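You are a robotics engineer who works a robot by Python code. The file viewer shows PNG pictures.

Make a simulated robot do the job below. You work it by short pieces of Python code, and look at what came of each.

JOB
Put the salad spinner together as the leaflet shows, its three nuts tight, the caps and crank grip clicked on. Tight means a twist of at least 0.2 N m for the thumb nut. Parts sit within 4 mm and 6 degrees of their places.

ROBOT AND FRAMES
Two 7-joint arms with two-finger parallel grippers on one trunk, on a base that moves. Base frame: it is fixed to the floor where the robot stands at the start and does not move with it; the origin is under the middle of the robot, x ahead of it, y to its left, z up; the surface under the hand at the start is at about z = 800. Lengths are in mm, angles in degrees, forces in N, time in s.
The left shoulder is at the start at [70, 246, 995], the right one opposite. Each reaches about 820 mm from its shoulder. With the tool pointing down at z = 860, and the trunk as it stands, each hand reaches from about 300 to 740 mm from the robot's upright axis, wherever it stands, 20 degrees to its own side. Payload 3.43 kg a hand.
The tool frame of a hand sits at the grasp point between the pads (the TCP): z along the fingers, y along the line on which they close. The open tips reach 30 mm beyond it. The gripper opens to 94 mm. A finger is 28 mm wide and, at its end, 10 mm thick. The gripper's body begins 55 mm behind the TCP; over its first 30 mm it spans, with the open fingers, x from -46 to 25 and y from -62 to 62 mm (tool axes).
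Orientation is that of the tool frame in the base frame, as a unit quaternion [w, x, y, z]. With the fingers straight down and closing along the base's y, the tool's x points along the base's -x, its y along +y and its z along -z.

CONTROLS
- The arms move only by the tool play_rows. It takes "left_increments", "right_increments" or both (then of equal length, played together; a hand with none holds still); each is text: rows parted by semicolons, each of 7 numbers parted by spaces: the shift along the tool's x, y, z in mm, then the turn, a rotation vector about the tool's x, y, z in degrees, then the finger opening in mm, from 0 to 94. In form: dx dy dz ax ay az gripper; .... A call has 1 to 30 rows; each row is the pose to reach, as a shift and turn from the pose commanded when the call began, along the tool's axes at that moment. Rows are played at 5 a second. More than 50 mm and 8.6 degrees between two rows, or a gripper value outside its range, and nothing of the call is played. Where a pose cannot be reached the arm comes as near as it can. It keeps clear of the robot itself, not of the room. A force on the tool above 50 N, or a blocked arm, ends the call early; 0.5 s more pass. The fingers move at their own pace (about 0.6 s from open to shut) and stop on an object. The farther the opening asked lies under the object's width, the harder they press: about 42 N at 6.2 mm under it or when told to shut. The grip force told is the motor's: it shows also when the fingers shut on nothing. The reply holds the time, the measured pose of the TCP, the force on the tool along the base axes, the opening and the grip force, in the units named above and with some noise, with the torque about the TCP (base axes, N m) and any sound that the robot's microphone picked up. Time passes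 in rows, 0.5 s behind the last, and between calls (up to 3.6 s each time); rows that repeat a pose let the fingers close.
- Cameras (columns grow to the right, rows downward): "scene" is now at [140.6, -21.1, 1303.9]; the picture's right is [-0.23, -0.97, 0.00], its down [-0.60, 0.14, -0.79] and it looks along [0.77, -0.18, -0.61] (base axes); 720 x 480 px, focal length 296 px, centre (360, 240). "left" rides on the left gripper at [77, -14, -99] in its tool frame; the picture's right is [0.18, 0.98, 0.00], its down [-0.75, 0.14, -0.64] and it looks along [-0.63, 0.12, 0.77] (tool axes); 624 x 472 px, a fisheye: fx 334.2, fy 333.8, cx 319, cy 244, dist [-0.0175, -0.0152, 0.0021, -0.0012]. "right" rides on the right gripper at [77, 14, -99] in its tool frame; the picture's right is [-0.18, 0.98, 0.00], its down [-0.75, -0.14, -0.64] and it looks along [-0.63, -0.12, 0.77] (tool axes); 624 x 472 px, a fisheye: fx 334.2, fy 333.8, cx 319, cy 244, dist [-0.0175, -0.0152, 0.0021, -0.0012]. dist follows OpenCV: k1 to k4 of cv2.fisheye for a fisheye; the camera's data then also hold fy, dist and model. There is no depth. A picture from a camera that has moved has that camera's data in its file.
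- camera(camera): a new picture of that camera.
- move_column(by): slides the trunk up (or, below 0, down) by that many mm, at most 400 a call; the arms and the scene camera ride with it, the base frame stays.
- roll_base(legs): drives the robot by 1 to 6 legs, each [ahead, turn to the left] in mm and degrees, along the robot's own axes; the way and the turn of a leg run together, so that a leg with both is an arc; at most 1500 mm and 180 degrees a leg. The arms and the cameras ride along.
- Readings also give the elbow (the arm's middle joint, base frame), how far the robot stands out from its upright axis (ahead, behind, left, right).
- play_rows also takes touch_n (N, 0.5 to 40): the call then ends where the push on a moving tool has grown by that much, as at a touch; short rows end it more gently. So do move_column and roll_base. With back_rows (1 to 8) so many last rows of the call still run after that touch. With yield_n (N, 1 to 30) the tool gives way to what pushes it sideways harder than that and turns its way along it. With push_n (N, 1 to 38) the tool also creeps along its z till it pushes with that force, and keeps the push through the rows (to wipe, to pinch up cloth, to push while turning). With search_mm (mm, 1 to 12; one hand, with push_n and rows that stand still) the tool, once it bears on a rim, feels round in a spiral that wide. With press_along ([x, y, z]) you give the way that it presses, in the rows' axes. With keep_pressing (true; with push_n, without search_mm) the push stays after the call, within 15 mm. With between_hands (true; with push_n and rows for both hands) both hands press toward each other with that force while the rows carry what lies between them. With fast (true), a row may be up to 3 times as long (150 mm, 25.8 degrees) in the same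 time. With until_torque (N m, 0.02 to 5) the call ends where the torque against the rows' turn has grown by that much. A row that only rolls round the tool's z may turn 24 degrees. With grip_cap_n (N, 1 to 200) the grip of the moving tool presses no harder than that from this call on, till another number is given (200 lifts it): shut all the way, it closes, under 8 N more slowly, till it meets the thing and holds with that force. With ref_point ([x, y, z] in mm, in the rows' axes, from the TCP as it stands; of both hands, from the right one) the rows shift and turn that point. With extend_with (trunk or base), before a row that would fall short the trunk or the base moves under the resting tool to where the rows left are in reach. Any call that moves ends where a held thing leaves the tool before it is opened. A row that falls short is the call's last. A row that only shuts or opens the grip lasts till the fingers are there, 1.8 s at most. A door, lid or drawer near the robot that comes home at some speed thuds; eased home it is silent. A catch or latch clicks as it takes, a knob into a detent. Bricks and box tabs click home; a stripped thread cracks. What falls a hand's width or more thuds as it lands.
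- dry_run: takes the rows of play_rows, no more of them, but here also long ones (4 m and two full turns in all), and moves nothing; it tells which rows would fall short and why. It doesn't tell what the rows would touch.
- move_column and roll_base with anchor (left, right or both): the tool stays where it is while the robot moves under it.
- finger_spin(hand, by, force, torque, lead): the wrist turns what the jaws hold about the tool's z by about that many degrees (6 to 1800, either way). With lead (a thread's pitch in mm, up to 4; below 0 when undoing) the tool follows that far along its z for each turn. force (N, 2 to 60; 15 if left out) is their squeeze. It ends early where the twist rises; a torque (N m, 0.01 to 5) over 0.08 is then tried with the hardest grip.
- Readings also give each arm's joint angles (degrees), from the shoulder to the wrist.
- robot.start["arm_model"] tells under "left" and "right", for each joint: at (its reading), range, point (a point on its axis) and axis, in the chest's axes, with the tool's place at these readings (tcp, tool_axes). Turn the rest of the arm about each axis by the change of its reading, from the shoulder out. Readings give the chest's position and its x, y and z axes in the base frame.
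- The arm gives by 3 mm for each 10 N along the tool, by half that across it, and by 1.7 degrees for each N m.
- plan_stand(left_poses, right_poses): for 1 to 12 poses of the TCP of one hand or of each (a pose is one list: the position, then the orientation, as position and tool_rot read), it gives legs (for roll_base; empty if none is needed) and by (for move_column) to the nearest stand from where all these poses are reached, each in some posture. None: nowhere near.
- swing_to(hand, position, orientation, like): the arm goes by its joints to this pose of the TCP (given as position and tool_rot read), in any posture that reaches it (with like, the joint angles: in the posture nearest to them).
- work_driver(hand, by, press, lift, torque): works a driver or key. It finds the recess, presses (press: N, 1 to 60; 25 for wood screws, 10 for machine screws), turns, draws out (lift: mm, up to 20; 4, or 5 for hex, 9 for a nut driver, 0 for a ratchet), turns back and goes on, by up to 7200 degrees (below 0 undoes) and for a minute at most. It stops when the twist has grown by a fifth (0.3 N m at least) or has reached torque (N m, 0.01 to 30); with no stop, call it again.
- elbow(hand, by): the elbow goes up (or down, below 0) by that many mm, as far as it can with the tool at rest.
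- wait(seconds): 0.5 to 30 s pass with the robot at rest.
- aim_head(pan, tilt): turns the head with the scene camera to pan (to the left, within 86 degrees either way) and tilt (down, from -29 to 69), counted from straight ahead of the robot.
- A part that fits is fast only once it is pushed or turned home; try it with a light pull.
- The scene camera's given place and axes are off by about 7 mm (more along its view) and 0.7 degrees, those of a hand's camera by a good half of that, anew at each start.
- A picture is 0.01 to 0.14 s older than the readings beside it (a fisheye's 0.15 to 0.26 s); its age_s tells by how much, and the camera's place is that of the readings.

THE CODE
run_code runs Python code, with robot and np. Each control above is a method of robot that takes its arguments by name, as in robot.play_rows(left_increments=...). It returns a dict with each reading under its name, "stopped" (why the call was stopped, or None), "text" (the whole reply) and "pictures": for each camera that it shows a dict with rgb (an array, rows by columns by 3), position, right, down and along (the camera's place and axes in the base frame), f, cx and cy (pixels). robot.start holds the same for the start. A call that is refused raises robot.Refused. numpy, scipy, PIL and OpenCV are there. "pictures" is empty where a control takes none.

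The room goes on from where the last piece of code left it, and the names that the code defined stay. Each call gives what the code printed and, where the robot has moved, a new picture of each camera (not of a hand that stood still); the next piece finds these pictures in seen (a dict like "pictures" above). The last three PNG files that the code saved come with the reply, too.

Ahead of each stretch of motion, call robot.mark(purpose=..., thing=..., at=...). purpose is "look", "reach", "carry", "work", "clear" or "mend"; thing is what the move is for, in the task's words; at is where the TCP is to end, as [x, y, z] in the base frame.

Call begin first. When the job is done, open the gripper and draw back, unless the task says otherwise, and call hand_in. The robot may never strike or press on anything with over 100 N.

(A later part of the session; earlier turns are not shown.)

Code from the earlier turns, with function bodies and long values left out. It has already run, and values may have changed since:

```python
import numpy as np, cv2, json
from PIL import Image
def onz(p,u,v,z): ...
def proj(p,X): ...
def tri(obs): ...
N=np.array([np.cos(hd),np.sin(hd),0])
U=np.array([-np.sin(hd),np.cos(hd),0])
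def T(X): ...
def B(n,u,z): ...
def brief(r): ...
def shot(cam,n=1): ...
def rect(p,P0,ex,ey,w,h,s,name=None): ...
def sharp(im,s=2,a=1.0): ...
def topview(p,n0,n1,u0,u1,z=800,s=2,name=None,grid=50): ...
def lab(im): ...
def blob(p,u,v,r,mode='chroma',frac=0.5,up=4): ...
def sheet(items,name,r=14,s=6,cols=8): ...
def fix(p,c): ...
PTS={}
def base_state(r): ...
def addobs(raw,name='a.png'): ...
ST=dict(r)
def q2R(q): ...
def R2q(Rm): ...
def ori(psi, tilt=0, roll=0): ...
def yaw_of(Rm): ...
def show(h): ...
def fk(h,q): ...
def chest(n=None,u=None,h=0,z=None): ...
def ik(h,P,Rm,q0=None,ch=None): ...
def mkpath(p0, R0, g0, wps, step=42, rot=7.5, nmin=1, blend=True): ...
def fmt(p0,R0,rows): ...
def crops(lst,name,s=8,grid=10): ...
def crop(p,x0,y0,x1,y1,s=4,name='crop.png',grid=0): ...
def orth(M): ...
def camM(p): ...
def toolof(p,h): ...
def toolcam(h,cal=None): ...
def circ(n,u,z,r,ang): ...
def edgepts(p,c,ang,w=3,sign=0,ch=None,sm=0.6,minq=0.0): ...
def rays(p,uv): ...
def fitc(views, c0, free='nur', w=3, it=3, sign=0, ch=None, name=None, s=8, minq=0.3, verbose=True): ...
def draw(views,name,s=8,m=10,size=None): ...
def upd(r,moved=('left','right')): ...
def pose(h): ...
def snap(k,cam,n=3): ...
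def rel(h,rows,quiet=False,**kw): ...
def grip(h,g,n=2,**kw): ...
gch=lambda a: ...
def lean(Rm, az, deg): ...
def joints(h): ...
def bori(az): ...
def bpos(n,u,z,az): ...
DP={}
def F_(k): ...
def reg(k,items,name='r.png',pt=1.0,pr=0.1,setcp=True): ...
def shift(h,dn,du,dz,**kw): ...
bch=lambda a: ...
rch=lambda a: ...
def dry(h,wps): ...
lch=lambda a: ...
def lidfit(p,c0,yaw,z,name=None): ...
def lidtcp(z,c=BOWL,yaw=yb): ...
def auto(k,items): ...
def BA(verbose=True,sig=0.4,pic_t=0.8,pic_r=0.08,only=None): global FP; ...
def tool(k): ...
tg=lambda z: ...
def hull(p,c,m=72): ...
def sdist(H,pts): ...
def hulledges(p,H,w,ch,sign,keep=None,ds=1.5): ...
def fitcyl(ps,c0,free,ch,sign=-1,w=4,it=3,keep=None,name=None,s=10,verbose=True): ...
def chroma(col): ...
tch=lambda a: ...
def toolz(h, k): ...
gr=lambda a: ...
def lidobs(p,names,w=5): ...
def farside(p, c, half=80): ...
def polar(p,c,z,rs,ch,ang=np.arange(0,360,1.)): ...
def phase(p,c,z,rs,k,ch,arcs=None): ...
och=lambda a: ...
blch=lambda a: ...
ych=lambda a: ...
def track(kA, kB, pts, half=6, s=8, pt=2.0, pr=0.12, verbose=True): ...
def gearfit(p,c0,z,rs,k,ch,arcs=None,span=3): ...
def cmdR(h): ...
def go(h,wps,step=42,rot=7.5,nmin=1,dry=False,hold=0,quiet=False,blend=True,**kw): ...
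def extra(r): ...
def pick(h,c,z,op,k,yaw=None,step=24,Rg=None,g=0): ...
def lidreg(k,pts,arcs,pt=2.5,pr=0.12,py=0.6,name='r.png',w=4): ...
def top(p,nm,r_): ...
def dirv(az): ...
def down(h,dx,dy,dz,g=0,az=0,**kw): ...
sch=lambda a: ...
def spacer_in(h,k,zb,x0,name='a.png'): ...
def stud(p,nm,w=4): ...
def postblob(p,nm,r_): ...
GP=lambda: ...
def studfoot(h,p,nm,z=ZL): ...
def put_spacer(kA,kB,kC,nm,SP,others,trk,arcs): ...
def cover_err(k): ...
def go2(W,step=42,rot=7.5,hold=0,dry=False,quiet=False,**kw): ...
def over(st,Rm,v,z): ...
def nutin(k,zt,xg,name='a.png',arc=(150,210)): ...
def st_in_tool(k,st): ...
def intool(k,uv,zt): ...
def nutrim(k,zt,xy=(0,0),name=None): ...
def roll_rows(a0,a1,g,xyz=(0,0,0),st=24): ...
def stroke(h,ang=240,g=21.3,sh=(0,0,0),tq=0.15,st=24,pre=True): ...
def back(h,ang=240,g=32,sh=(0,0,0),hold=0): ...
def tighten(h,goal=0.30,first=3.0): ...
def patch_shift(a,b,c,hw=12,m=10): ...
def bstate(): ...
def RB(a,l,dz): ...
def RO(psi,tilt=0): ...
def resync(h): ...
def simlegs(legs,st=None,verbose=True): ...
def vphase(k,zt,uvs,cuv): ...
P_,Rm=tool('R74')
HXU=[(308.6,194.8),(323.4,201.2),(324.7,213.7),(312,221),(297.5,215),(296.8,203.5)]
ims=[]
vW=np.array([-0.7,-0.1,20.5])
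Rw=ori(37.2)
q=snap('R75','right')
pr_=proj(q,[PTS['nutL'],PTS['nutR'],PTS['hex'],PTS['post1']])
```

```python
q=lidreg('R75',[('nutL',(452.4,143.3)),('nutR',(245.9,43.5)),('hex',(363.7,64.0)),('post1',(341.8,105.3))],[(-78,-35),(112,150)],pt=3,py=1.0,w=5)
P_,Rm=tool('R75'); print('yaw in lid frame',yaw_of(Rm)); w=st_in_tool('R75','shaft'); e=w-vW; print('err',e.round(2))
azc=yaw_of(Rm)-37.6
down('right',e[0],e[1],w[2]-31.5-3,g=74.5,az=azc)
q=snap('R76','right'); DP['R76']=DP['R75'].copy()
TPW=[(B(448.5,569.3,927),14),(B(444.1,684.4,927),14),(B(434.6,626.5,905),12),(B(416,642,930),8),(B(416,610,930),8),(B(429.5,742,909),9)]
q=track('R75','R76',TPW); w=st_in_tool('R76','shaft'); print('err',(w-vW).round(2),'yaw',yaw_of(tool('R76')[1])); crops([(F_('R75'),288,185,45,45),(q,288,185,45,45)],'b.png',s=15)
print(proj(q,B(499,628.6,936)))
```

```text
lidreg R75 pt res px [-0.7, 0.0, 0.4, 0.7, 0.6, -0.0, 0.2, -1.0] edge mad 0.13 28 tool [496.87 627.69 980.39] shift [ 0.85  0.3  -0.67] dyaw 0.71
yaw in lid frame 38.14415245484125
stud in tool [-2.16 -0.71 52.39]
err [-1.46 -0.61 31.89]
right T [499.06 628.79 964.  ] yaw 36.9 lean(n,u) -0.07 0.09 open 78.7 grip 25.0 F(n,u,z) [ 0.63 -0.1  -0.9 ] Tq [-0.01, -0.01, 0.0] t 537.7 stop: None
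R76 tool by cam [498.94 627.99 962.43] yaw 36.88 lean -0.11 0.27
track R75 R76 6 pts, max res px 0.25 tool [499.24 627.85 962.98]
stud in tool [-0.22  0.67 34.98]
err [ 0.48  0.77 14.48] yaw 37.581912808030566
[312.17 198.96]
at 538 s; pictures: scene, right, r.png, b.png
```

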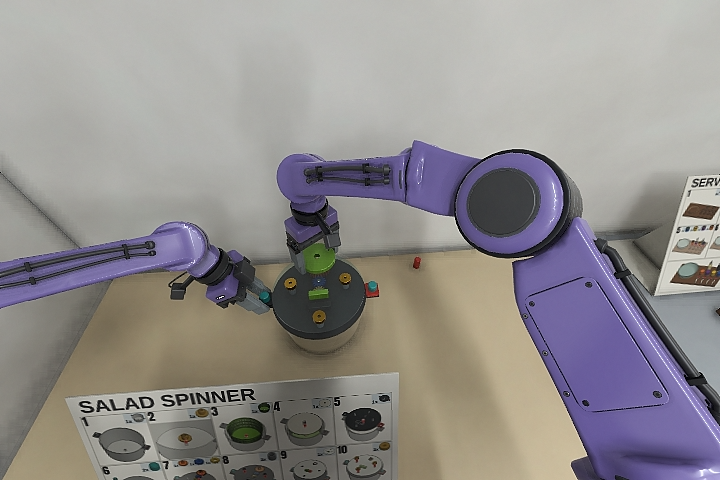

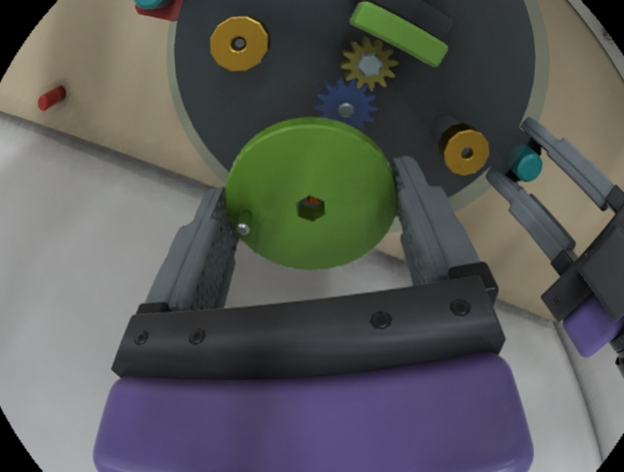

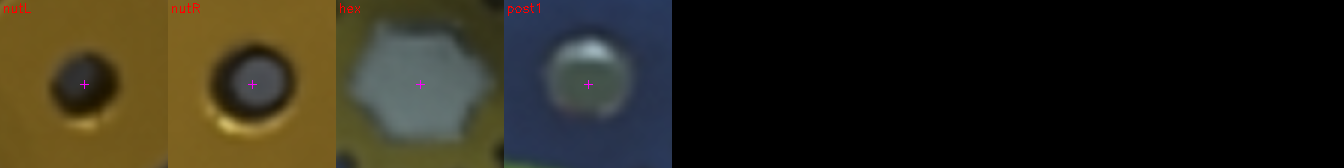

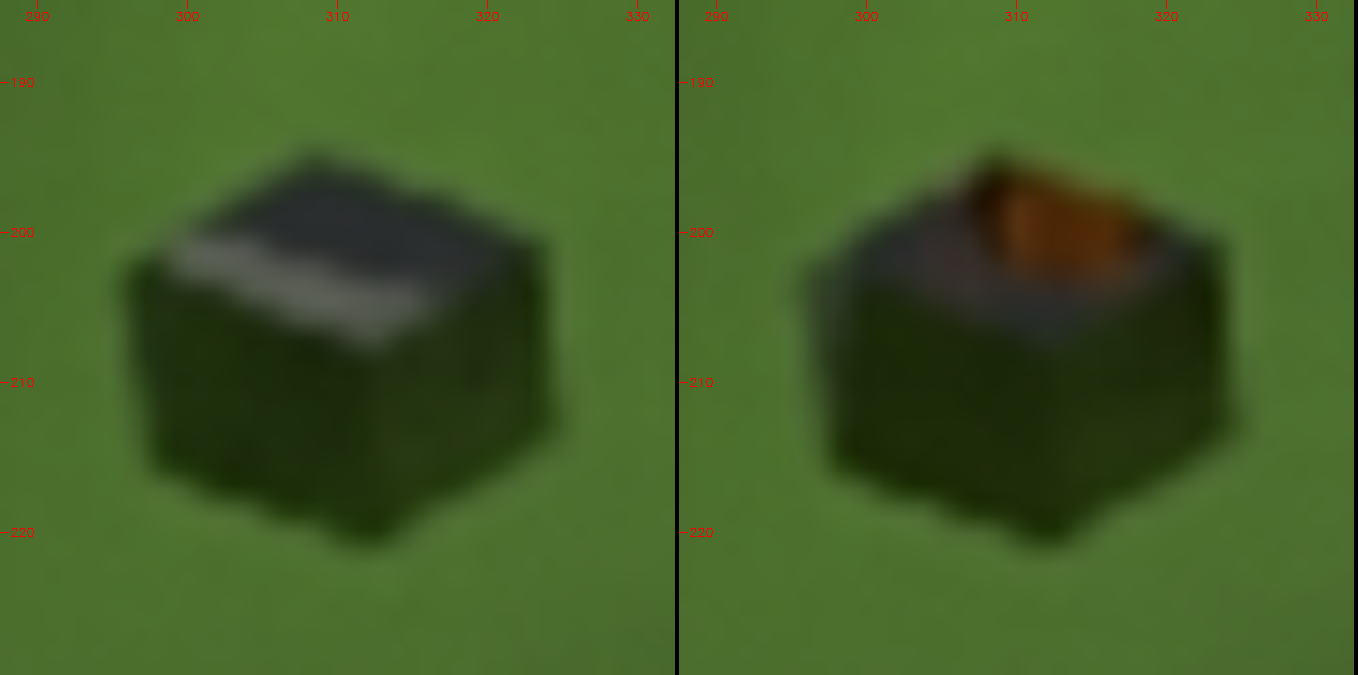

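```python
rel('right',[[0.55,1.0,z,0,0,0,74.5] for z in (1,2.5,4,6,9,12,14,16,18,19)],touch_n=4)
q=snap('R77','right'); DP['R77']=DP['R76'].copy(); q=track('R75','R77',TPW); w=st_in_tool('R77','shaft'); print('err',(w-vW).round(2),'yaw',yaw_of(tool('R77')[1])); crop(q,280,180,340,240,15,'b.png',10);
```

```text
right T [497.37 629.15 947.9 ] yaw 36.9 lean(n,u) -0.07 0.09 open 78.7 grip 25.9 F(n,u,z) [-0.41 -1.18 -0.1 ] Tq [-0.02, -0.02, 0.01] t 540.4 stop: stopped in row 10 (right hand): the force on the tool changed by as much as was asked; the commanded pose now lies on the row's line, as far along as the tool got
R77 tool by cam [498.32 628.14 947.4 ] yaw 36.88 lean -0.02 0.21
track R75 R77 6 pts, max res px 0.35 tool [498.13 628.76 947.19]
stud in tool [-0.54 -0.71 19.19]
err [ 0.16 -0.61 -1.31] yaw 37.59811195979993
at 540 s; pictures: scene, right, b.png
```

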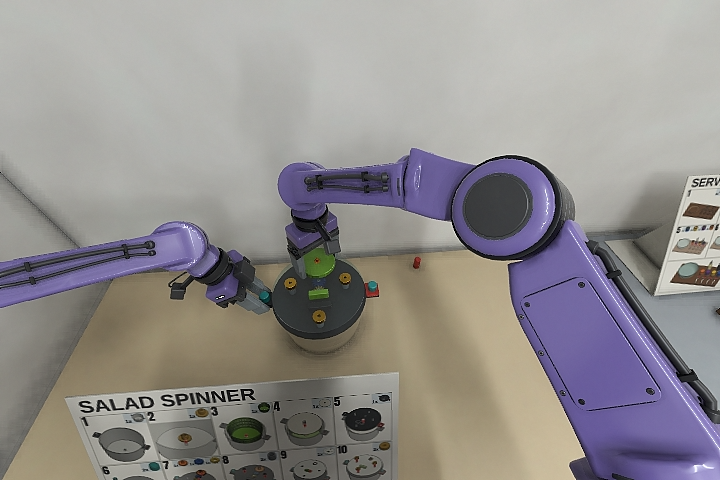

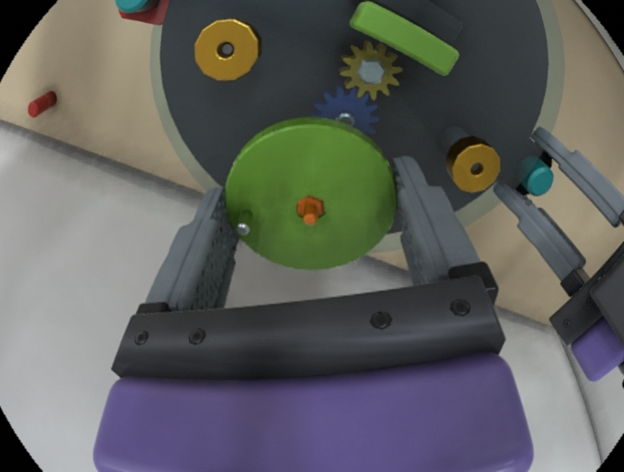

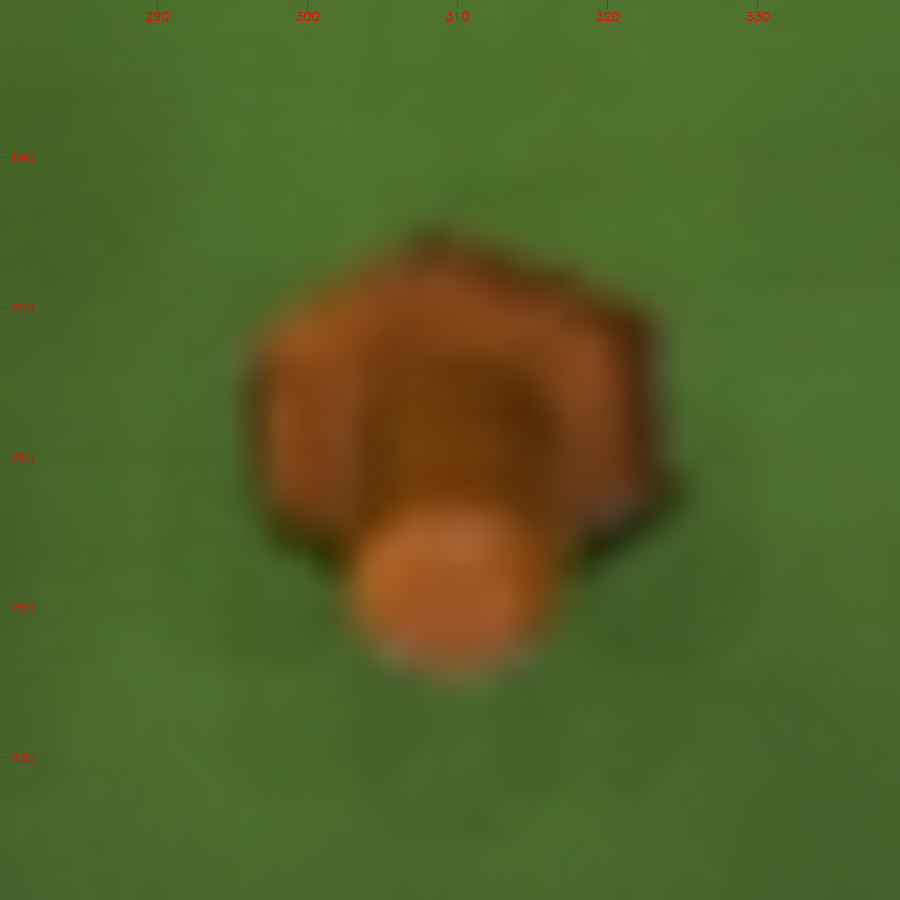

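```python
robot.mark(purpose='work',thing='crank wheel',at=B(498.5,628.7,947).tolist())
r=rel('right',[[0,0,0,0,0,a,74.5] for a in (2,6,11,16,21,26,29.6,29.6)],ref_point=[-0.6,-0.4,25],until_torque=0.15); resync('right')
q=snap('R78','right'); DP['R78']=DP['R77'].copy(); q=track('R75','R78',TPW[:2]+TPW[3:]); print('yaw',yaw_of(tool('R78')[1]))
Image.fromarray(np.hstack([rect(F_(k),B(490,660,903),-U,-N,66,80,8) for k in ('R77','R78')])).save('b.png')
```

```text
right T [497.79 628.99 947.9 ] yaw 7.4 lean(n,u) 0.16 0.20 open 78.7 grip 25.7 F(n,u,z) [-1.67 -0.84  0.3 ] Tq [-0.03, 0.01, 0.08] t 542.2 stop: None
R78 tool by cam [497.75 628.74 947.45] yaw 7.32 lean 0.04 0.05
track R75 R78 5 pts, max res px 3.90 tool [498.36 628.92 947.12]
yaw 8.902978947700896
at 542 s; pictures: scene, right, b.png
```

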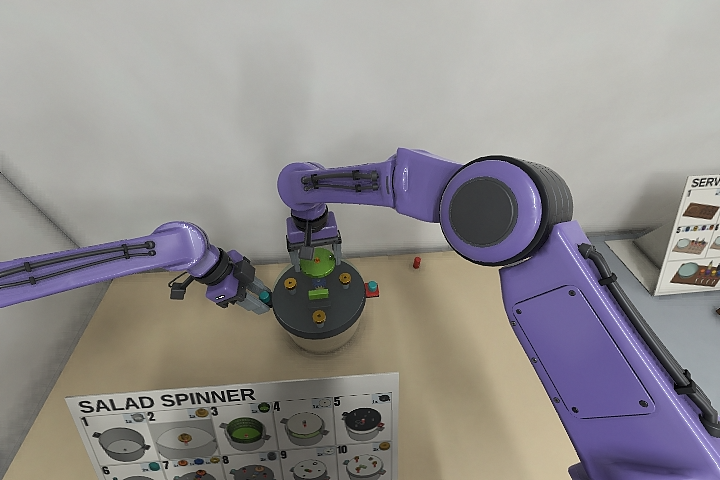

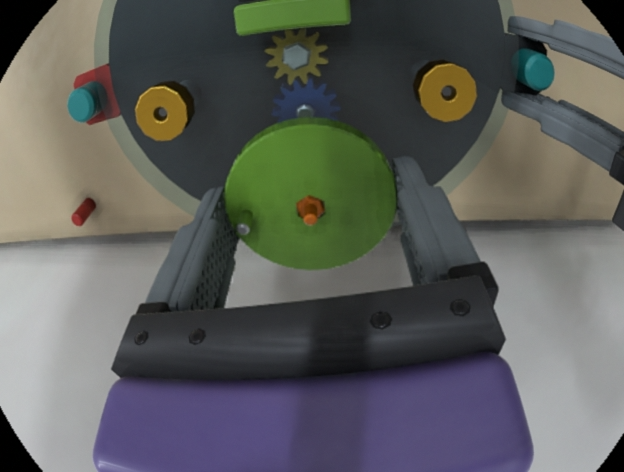

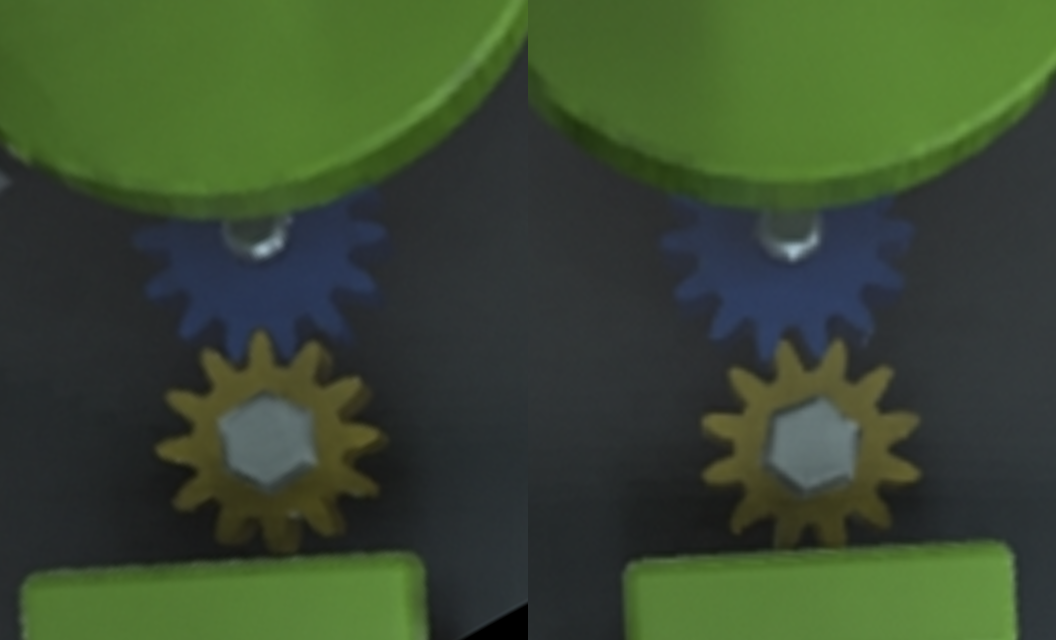

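```python
q=snap('R78','right',6); DP['R78']=np.zeros(6)
pr_=proj(q,[PTS['nutL'],PTS['nutR'],PTS['hex']]); print(pr_)
def toolrect(k,zt,half,s,c=(0,0)):
    P_,Rm=tool(k); M=Rm.as_matrix(); return rect(F_(k),P_+Rm.apply([c[0]-half,c[1]+half,zt]),-M[:,1],M[:,0],2*half,2*half,s)
a=np.hstack([toolrect(k,20.5,11,22,(-0.7,-0.2)) for k in ('R75','R77','R78')]); a=np.clip(a.astype(float)*1.6,0,255).astype(np.uint8); Image.fromarray(a).save('a.png')
b=np.hstack([rect(F_(k),B(434.6+17,626.5+17,904),-U,-N,34,34,14) for k in ('R75','R77','R78')]); Image.fromarray(np.clip(b.astype(float)*1.5,0,255).astype(np.uint8)).save('b.png')
crops([(q,max(0,int(a[0])-18),max(0,int(a[1])-18),36,36) for a in pr_],'c.png',s=10)
```

```text
R78 tool by cam [497.75 628.74 947.45] yaw 7.32 lean 0.04 0.05
[[444.13  90.42]
 [160.51 119.48]
 [296.64  58.79]]
at 542 s; pictures: a.png, b.png, c.png
```

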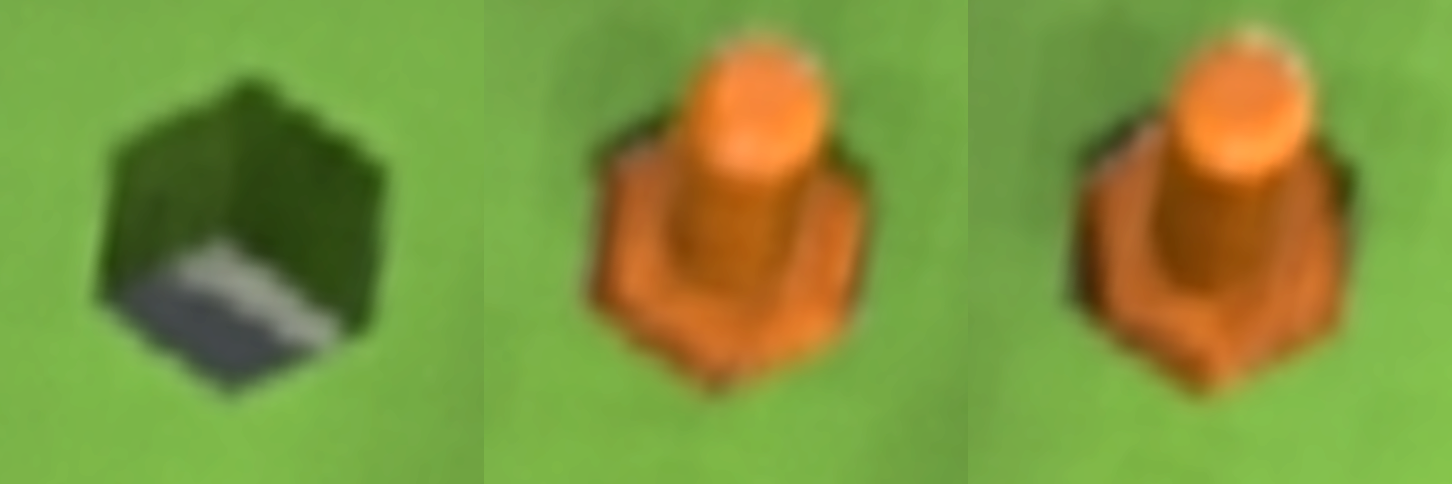

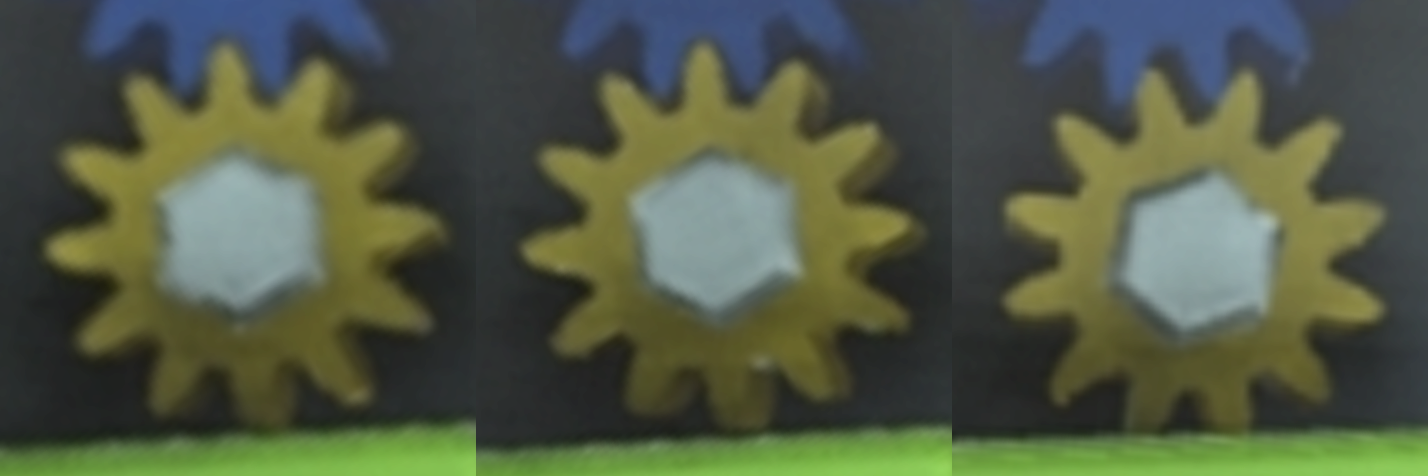

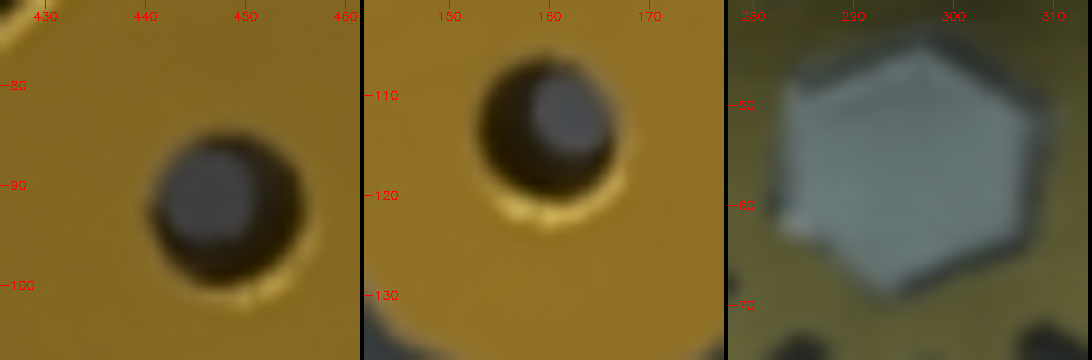

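```python
def gstate(k,verbose=True):
    q=F_(k); cy,phy,am=gearfit(q,(434.6,626.5),903.5,[11.3,12,12.7],12,ych,arcs=[(-120,120)],span=1.8)
    ch_,phh,am2=gearfit(q,cy,905,[5.7,6.0,6.3],6,lambda a:a[...,2],span=1.2)
    cb,phb,am3=gearfit(q,(460.6,627.4),903.5,[13.3,14,14.7],14,blch,arcs=[(100,260)],span=0.6)
    print(k,'yellow',cy.round(1),phy,am,'hex',phh,am2,'blue',phb,am3); return phy,phh,phb
q=lidreg('R78',[('nutL',(448.1,92.3)),('nutR',(159.8,113.4)),('hex',(295.3,56.6))],[(-110,-45),(100,112)],pt=3,py=1.0,w=6); print('yaw',yaw_of(tool('R78')[1]))
gstate('R77'); gstate('R78')
r=rel('right',[[0,0,0,0,0,a,74.5] for a in (3,9,15,19.5,21.5,21.5)],ref_point=[-0.6,-0.4,25],until_torque=0.18); resync('right')
q=snap('R79','right'); DP['R79']=DP['R78'].copy(); q=track('R78','R79',TPW[:2]+[(B(416,642,930),7),(B(416,610,930),7),(B(429.5,742,909),9),(B(438,511,909),9)]); print('yaw',yaw_of(tool('R79')[1])); gstate('R79')
b=np.hstack([rect(F_(k),B(434.6+37,626.5+22,904),-U,-N,44,56,10) for k in ('R77','R78','R79')]); Image.fromarray(np.clip(b.astype(float)*1.5,0,255).astype(np.uint8)).save('b.png')
```

```text
lidreg R78 pt res px [-1.1, 0.0, 0.6, 0.1, 4.2, -0.2] edge mad 0.12 25 tool [498.75 629.22 946.74] shift [ 1.    0.48 -0.72] dyaw 1.65
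yaw 8.967653551097417
R77 yellow [434.6 626.3] 4.26 11.6 hex 4.73 5.6 blue -12.14 9.7
R78 yellow [434.2 624.8] -14.81 11.2 hex -10.03 3.9 blue -11.27 8.5
right T [497.87 629.06 947.9 ] yaw -14.3 lean(n,u) 0.03 -0.11 open 78.7 grip 25.7 F(n,u,z) [-0.45 -0.55 -0.1 ] Tq [-0.04, -0.01, 0.08] t 543.8 stop: None
R79 tool by cam [498.18 630.51 947.63] yaw -14.22 lean 0.05 -0.12
track R78 R79 5 pts, max res px 4.09 tool [499.13 629.78 945.95]
yaw -13.191224965729406
R79 yellow [432.6 624.7] 8.59 9.8 hex 11.02 3.5 blue -0.02 7.5
at 544 s; pictures: scene, right, r.png, b.png
```

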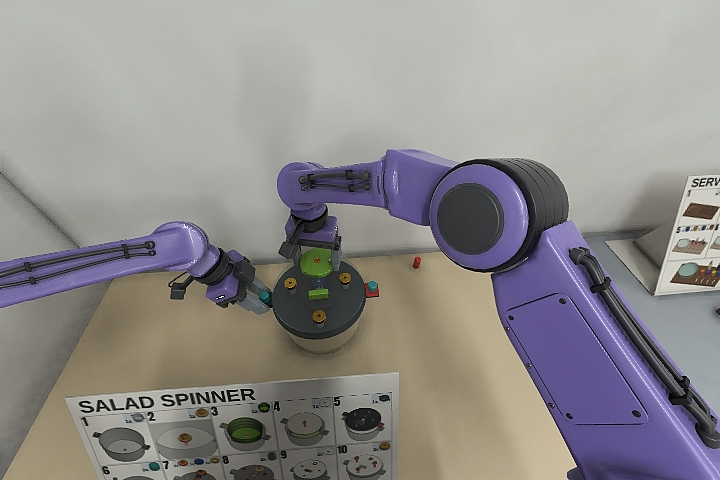

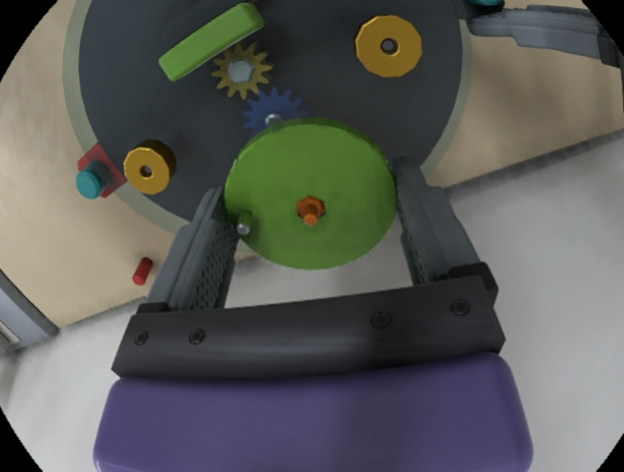

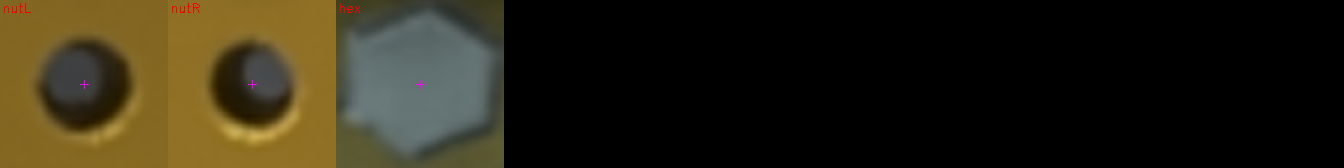

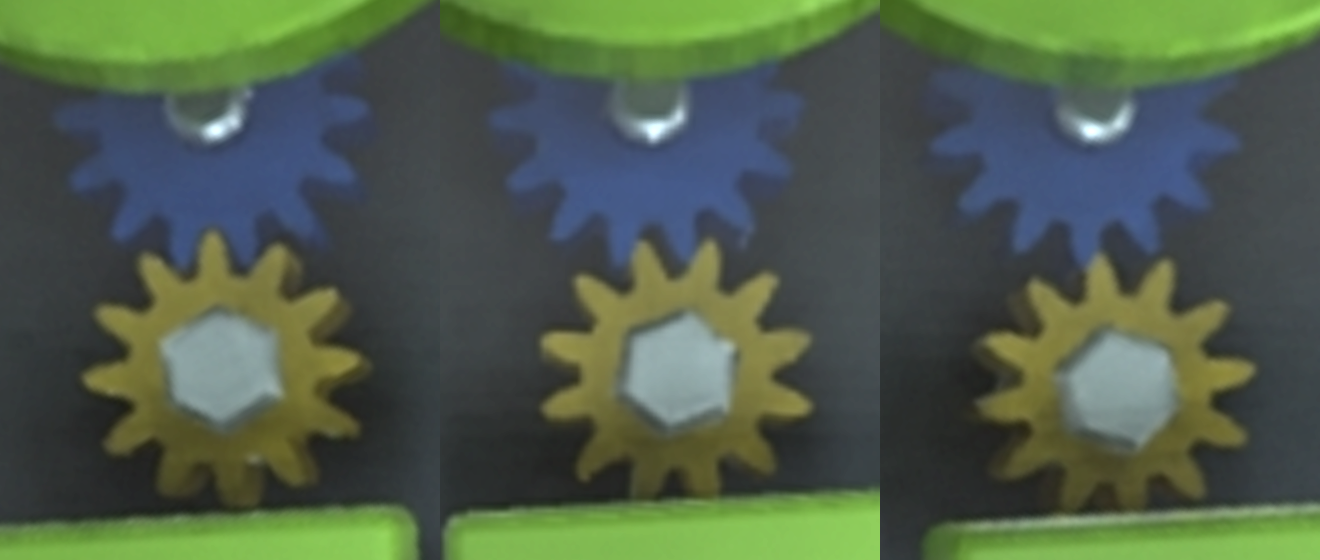

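```python
r=rel('right',[[0,0,0,0,0,-a,74.5] for a in (4,12,20,28,33,36,36)],ref_point=[-0.6,-0.4,25],until_torque=0.3); resync('right')
q=snap('R80','right'); DP['R80']=DP['R78'].copy(); TP2=TPW[:2]+[(B(416,642,930),7),(B(416,610,930),7),(B(429.5,742,909),9),(B(438,511,909),9)]
q=track('R77','R80',TP2); print('yaw',yaw_of(tool('R80')[1])); gstate('R80')
b=np.hstack([rect(F_(k),B(434.6+37,626.5+22,904),-U,-N,44,56,10) for k in ('R77','R79','R80')]); Image.fromarray(np.clip(b.astype(float)*1.5,0,255).astype(np.uint8)).save('b.png')
a=np.hstack([toolrect(k,20.5,11,22,(-0.7,-0.2)) for k in ('R77','R79','R80')]); a=np.clip(a.astype(float)*1.6,0,255).astype(np.uint8); Image.fromarray(a).save('a.png')
```

```text
right T [497.22 628.87 947.9 ] yaw 21.6 lean(n,u) 0.13 0.22 open 78.7 grip 25.6 F(n,u,z) [-1.26  0.2   1.  ] Tq [0.01, -0.01, 0.03] t 545.4 stop: None
R80 tool by cam [499.07 629.04 947.13] yaw 21.56 lean 0.15 0.14
track R77 R80 5 pts, max res px 4.20 tool [497.93 628.94 947.13]
yaw 21.216493338557015
R80 yellow [432.6 624.7] 12.64 10.4 hex 16.6 4.6 blue 7.73 7.7
at 545 s; pictures: scene, right, b.png, a.png
```

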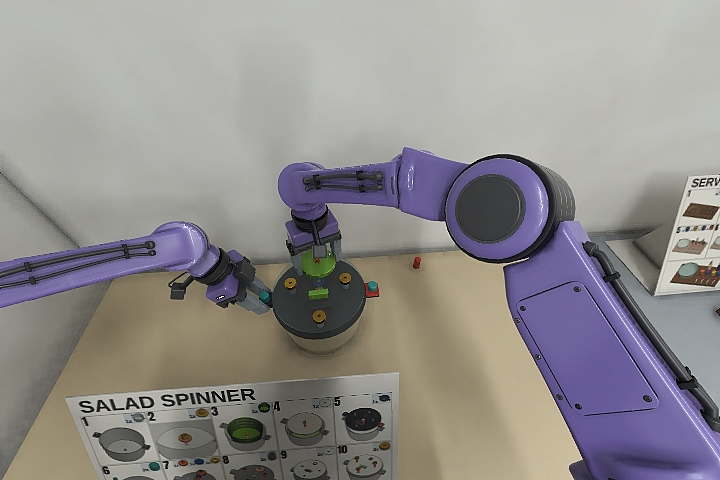

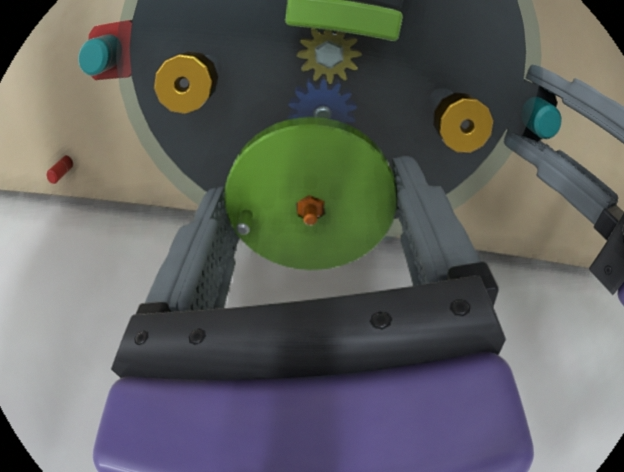

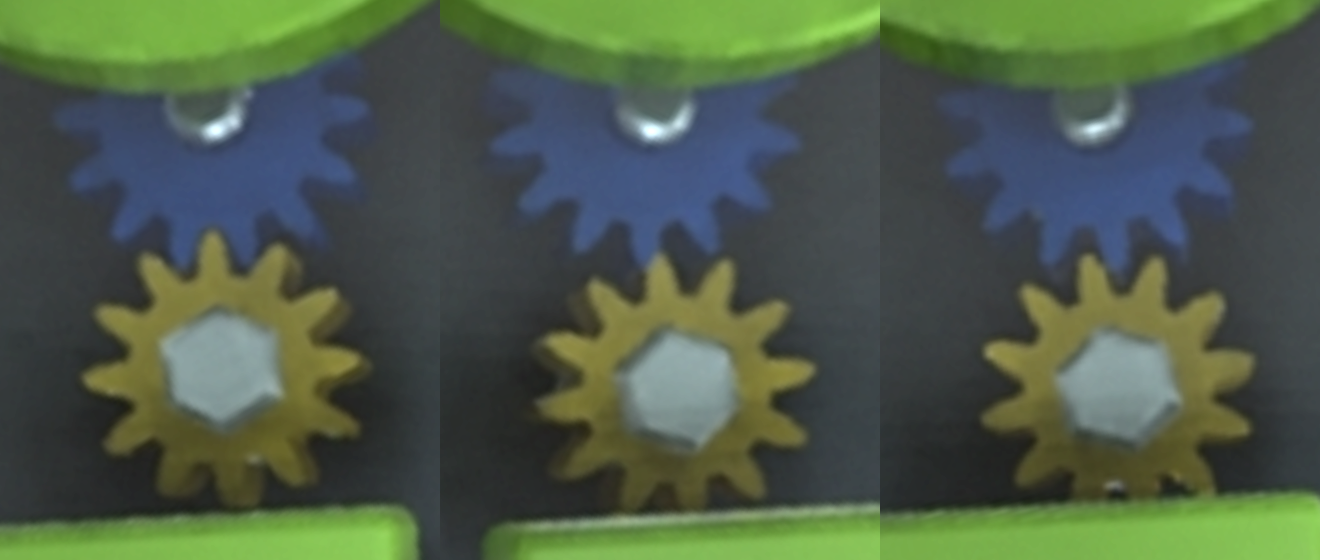

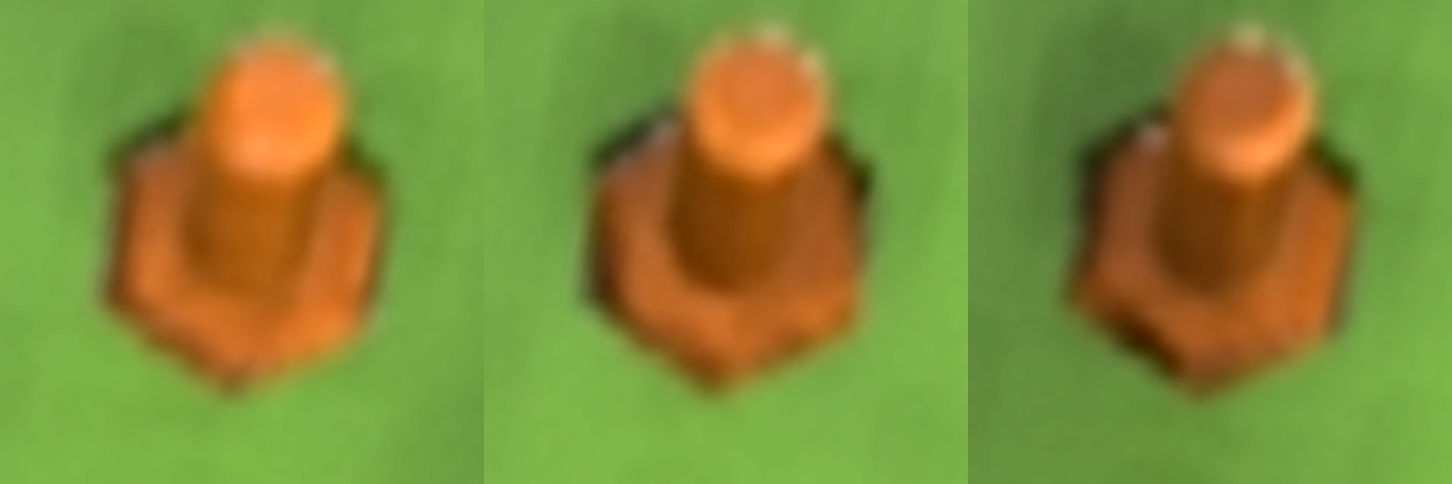

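```python
def bore(k,nm,uv=None):
    p=F_(k); X=T(PTS[nm]) if uv is None else T(onz(p,*uv,PTS[nm][2]))
    c=fitc([(p,None)],(X[0],X[1],X[2],3.25),'nur',w=3,sign=1,ch=lambda a:a[...,0]-a[...,2],verbose=False); return tuple(proj(p,B(*c[:3])))
def nutreg(k,guess,arcs,extra_=[]):
    return lidreg(k,[(nm,bore(k,nm,uv)) for nm,uv in guess]+extra_,arcs,pt=3,py=1.5,w=6)
DP['R80']=np.zeros(6); q=nutreg('R80',[('nutL',(467,126.5)),('nutR',(181.5,84))],[(-80,-40),(108,125)]); print('yaw',yaw_of(tool('R80')[1]), 'post1',T(onz(q,322.5,114,906.6))); gstate('R80')
DP['R77']=np.zeros(6); q7=nutreg('R77',[('nutL',(476.5,169)),('nutR',(226,49.5))],[(-75,-35),(112,150)]); print('yaw',yaw_of(tool('R77')[1])); gstate('R77')
b=np.hstack([rect(F_(k),B(434.6+37,626.5+22,904),-U,-N,44,56,12) for k in ('R77','R80')]); b=np.clip(b.astype(float)*1.5,0,255).astype(np.uint8)
for i in range(2): cv2.drawMarker(b,(i*528+int((648.5-626.3)*12),int((471.6-434.15)*12)),(255,0,255),cv2.MARKER_CROSS,20,1); cv2.drawMarker(b,(i*528+int((648.5-627.4)*12),int((471.6-460.6)*12)),(255,0,255),cv2.MARKER_CROSS,20,1)
Image.fromarray(b).save('b.png')
```

```text
lidreg R80 pt res px [-0.9, -0.1, 0.8, 0.0] edge mad 0.14 20 tool [498.22 629.08 946.88] shift [-0.86  0.03 -0.25] dyaw -0.21
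yaw 21.342981199598302 post1 [460.61 627.39 906.6 ]
R80 yellow [432.9 624.7] 12.78 10.4 hex 16.71 4.6 blue 8.39 7.7
lidreg R77 pt res px [-0.9, -0.2, 0.5, 0.2] edge mad 0.07 27 tool [498.35 629.01 946.97] shift [ 0.03  0.87 -0.43] dyaw 0.84
yaw 37.719937769941794
R77 yellow [434.7 626.3] 4.39 11.6 hex 4.86 5.6 blue -12.16 9.7
at 545 s; pictures: r.png, b.png
```

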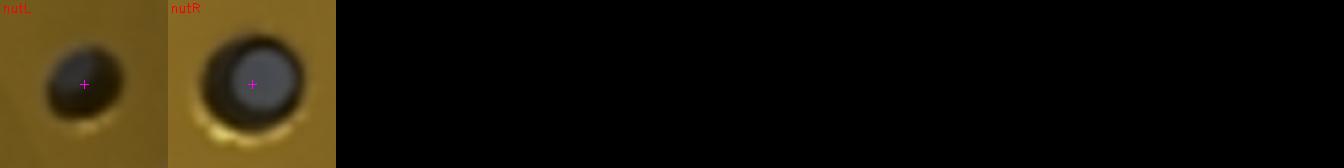

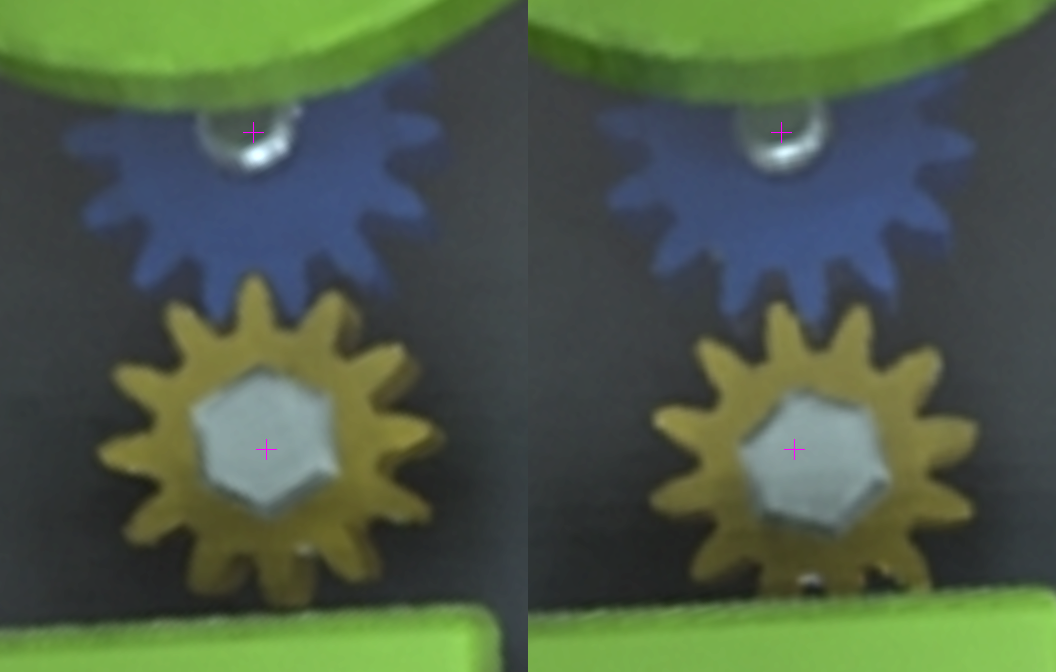

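```python
DP['R79']=np.zeros(6); nutreg('R79',[('nutL',(389,46)),('nutR',(147,171))],[(-150,-100),(75,95)]); print('yaw',yaw_of(tool('R79')[1])); gstate('R79')
DP['R78']=np.zeros(6); nutreg('R78',[('nutL',(448,92.3)),('nutR',(160,113.4))],[(-110,-45),(100,112)]); print('yaw',yaw_of(tool('R78')[1])); gstate('R78')
s=snap('S24','scene',4); crop(s,255,230,385,360,7,'a.png',10); print(ST['left_torque'])
```

```text
lidreg R79 pt res px [-0.5, 0.2, 1.1, -0.2] edge mad 0.12 18 tool [498.73 629.21 946.83] shift [ 0.56 -1.3  -0.8 ] dyaw 1.26
yaw -12.968096455879072
R79 yellow [432.4 624.3] 8.74 9.8 hex 11.22 3.5 blue -0.04 7.5
lidreg R78 pt res px [-0.7, 0.0, 1.0, 0.0] edge mad 0.11 25 tool [498.7  628.85 946.74] shift [ 0.96  0.11 -0.71] dyaw 1.67
yaw 8.991594466003395
R78 yellow [434.2 624.5] -14.78 11.2 hex -10.01 3.9 blue -11.46 8.5
[-0.1, -0.07, 0.01]
at 545 s; pictures: r.png, a.png
```

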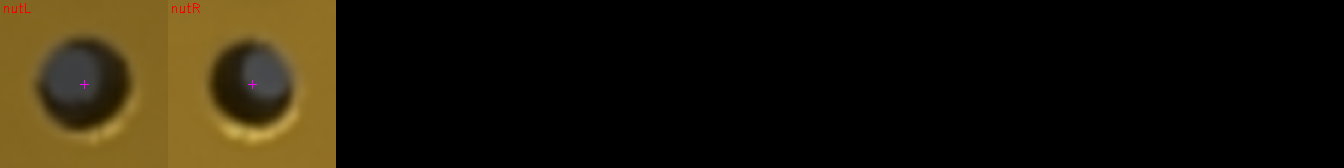

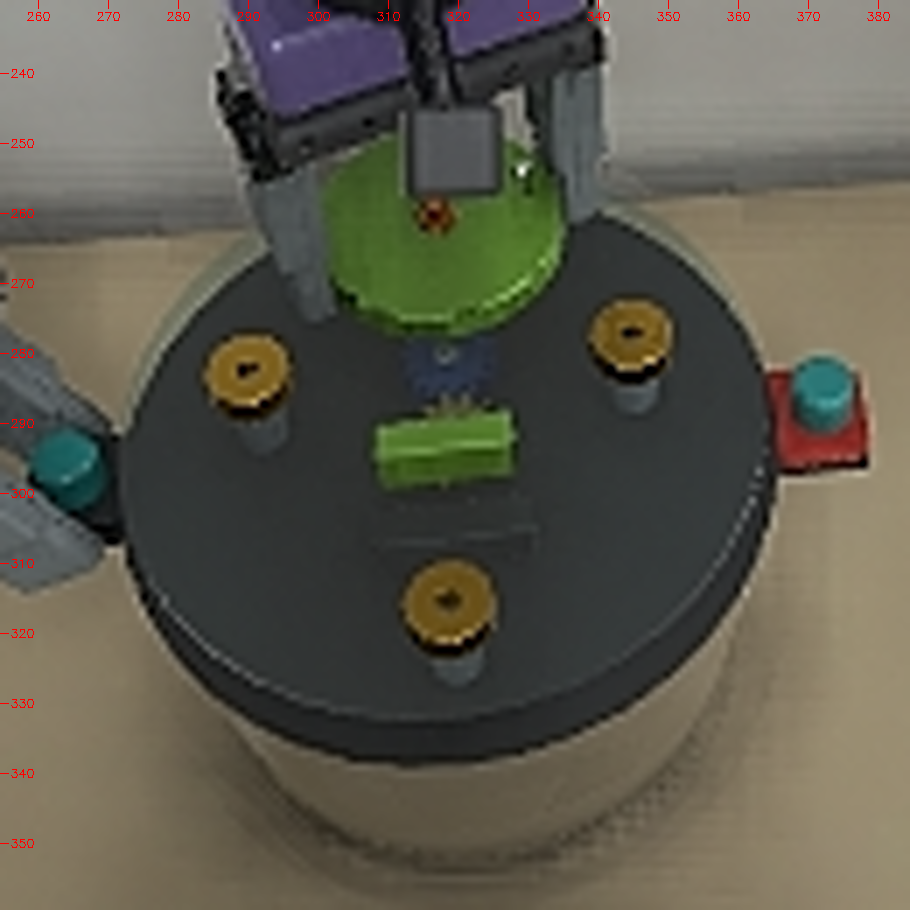

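```python
r=rel('right',[[0,0,0,0,0,a,74.5] for a in (3,8,11.8,11.8)],ref_point=[-0.6,-0.4,25]); resync('right')
robot.mark(purpose='clear',thing='crank wheel',at=B(500,620,985).tolist())
rel('right',[[0,0,0,0,0,0,94]]*2)
q=snap('R81','right'); DP['R81']=np.zeros(6); q=nutreg('R81',[('nutL',(449.5,95)),('nutR',(161,111))],[(-110,-45),(100,112)]); print('yaw',yaw_of(tool('R81')[1])); gstate('R81')
a=np.hstack([toolrect(k,20.5,11,22,(-0.7,-0.2)) for k in ('R75','R77','R81')]); a=np.clip(a.astype(float)*1.6,0,255).astype(np.uint8); Image.fromarray(a).save('a.png')
crop(q,215,180,345,255,10,'b.png',10);
```

```text
right T [497.73 629.2  947.9 ] yaw 9.8 lean(n,u) 0.10 0.05 open 78.7 grip 25.5 F(n,u,z) [-0.37 -0.34  0.3 ] Tq [-0.01, -0.03, 0.02] t 546.4 stop: None
right T [496.78 628.61 946.8 ] yaw 9.5 lean(n,u) 0.10 0.05 open 93.5 grip 0.1 F(n,u,z) [-0.23 -0.34 -0.1 ] Tq [0.01, -0.02, 0.03] t 547.4 stop: None
R81 tool by cam [498.   628.69 947.27] yaw 9.71 lean 0.13 0.11
lidreg R81 pt res px [-0.7, 0.1, 1.0, 0.0] edge mad 0.11 25 tool [498.7  629.38 946.59] shift [ 0.7   0.69 -0.68] dyaw 0.82
yaw 10.52288622465595
R81 yellow [432.8 624.7] 13.08 9.5 hex 20.64 3.6 blue 6.13 7.0
at 547 s; pictures: scene, right, r.png, a.png, b.png
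```

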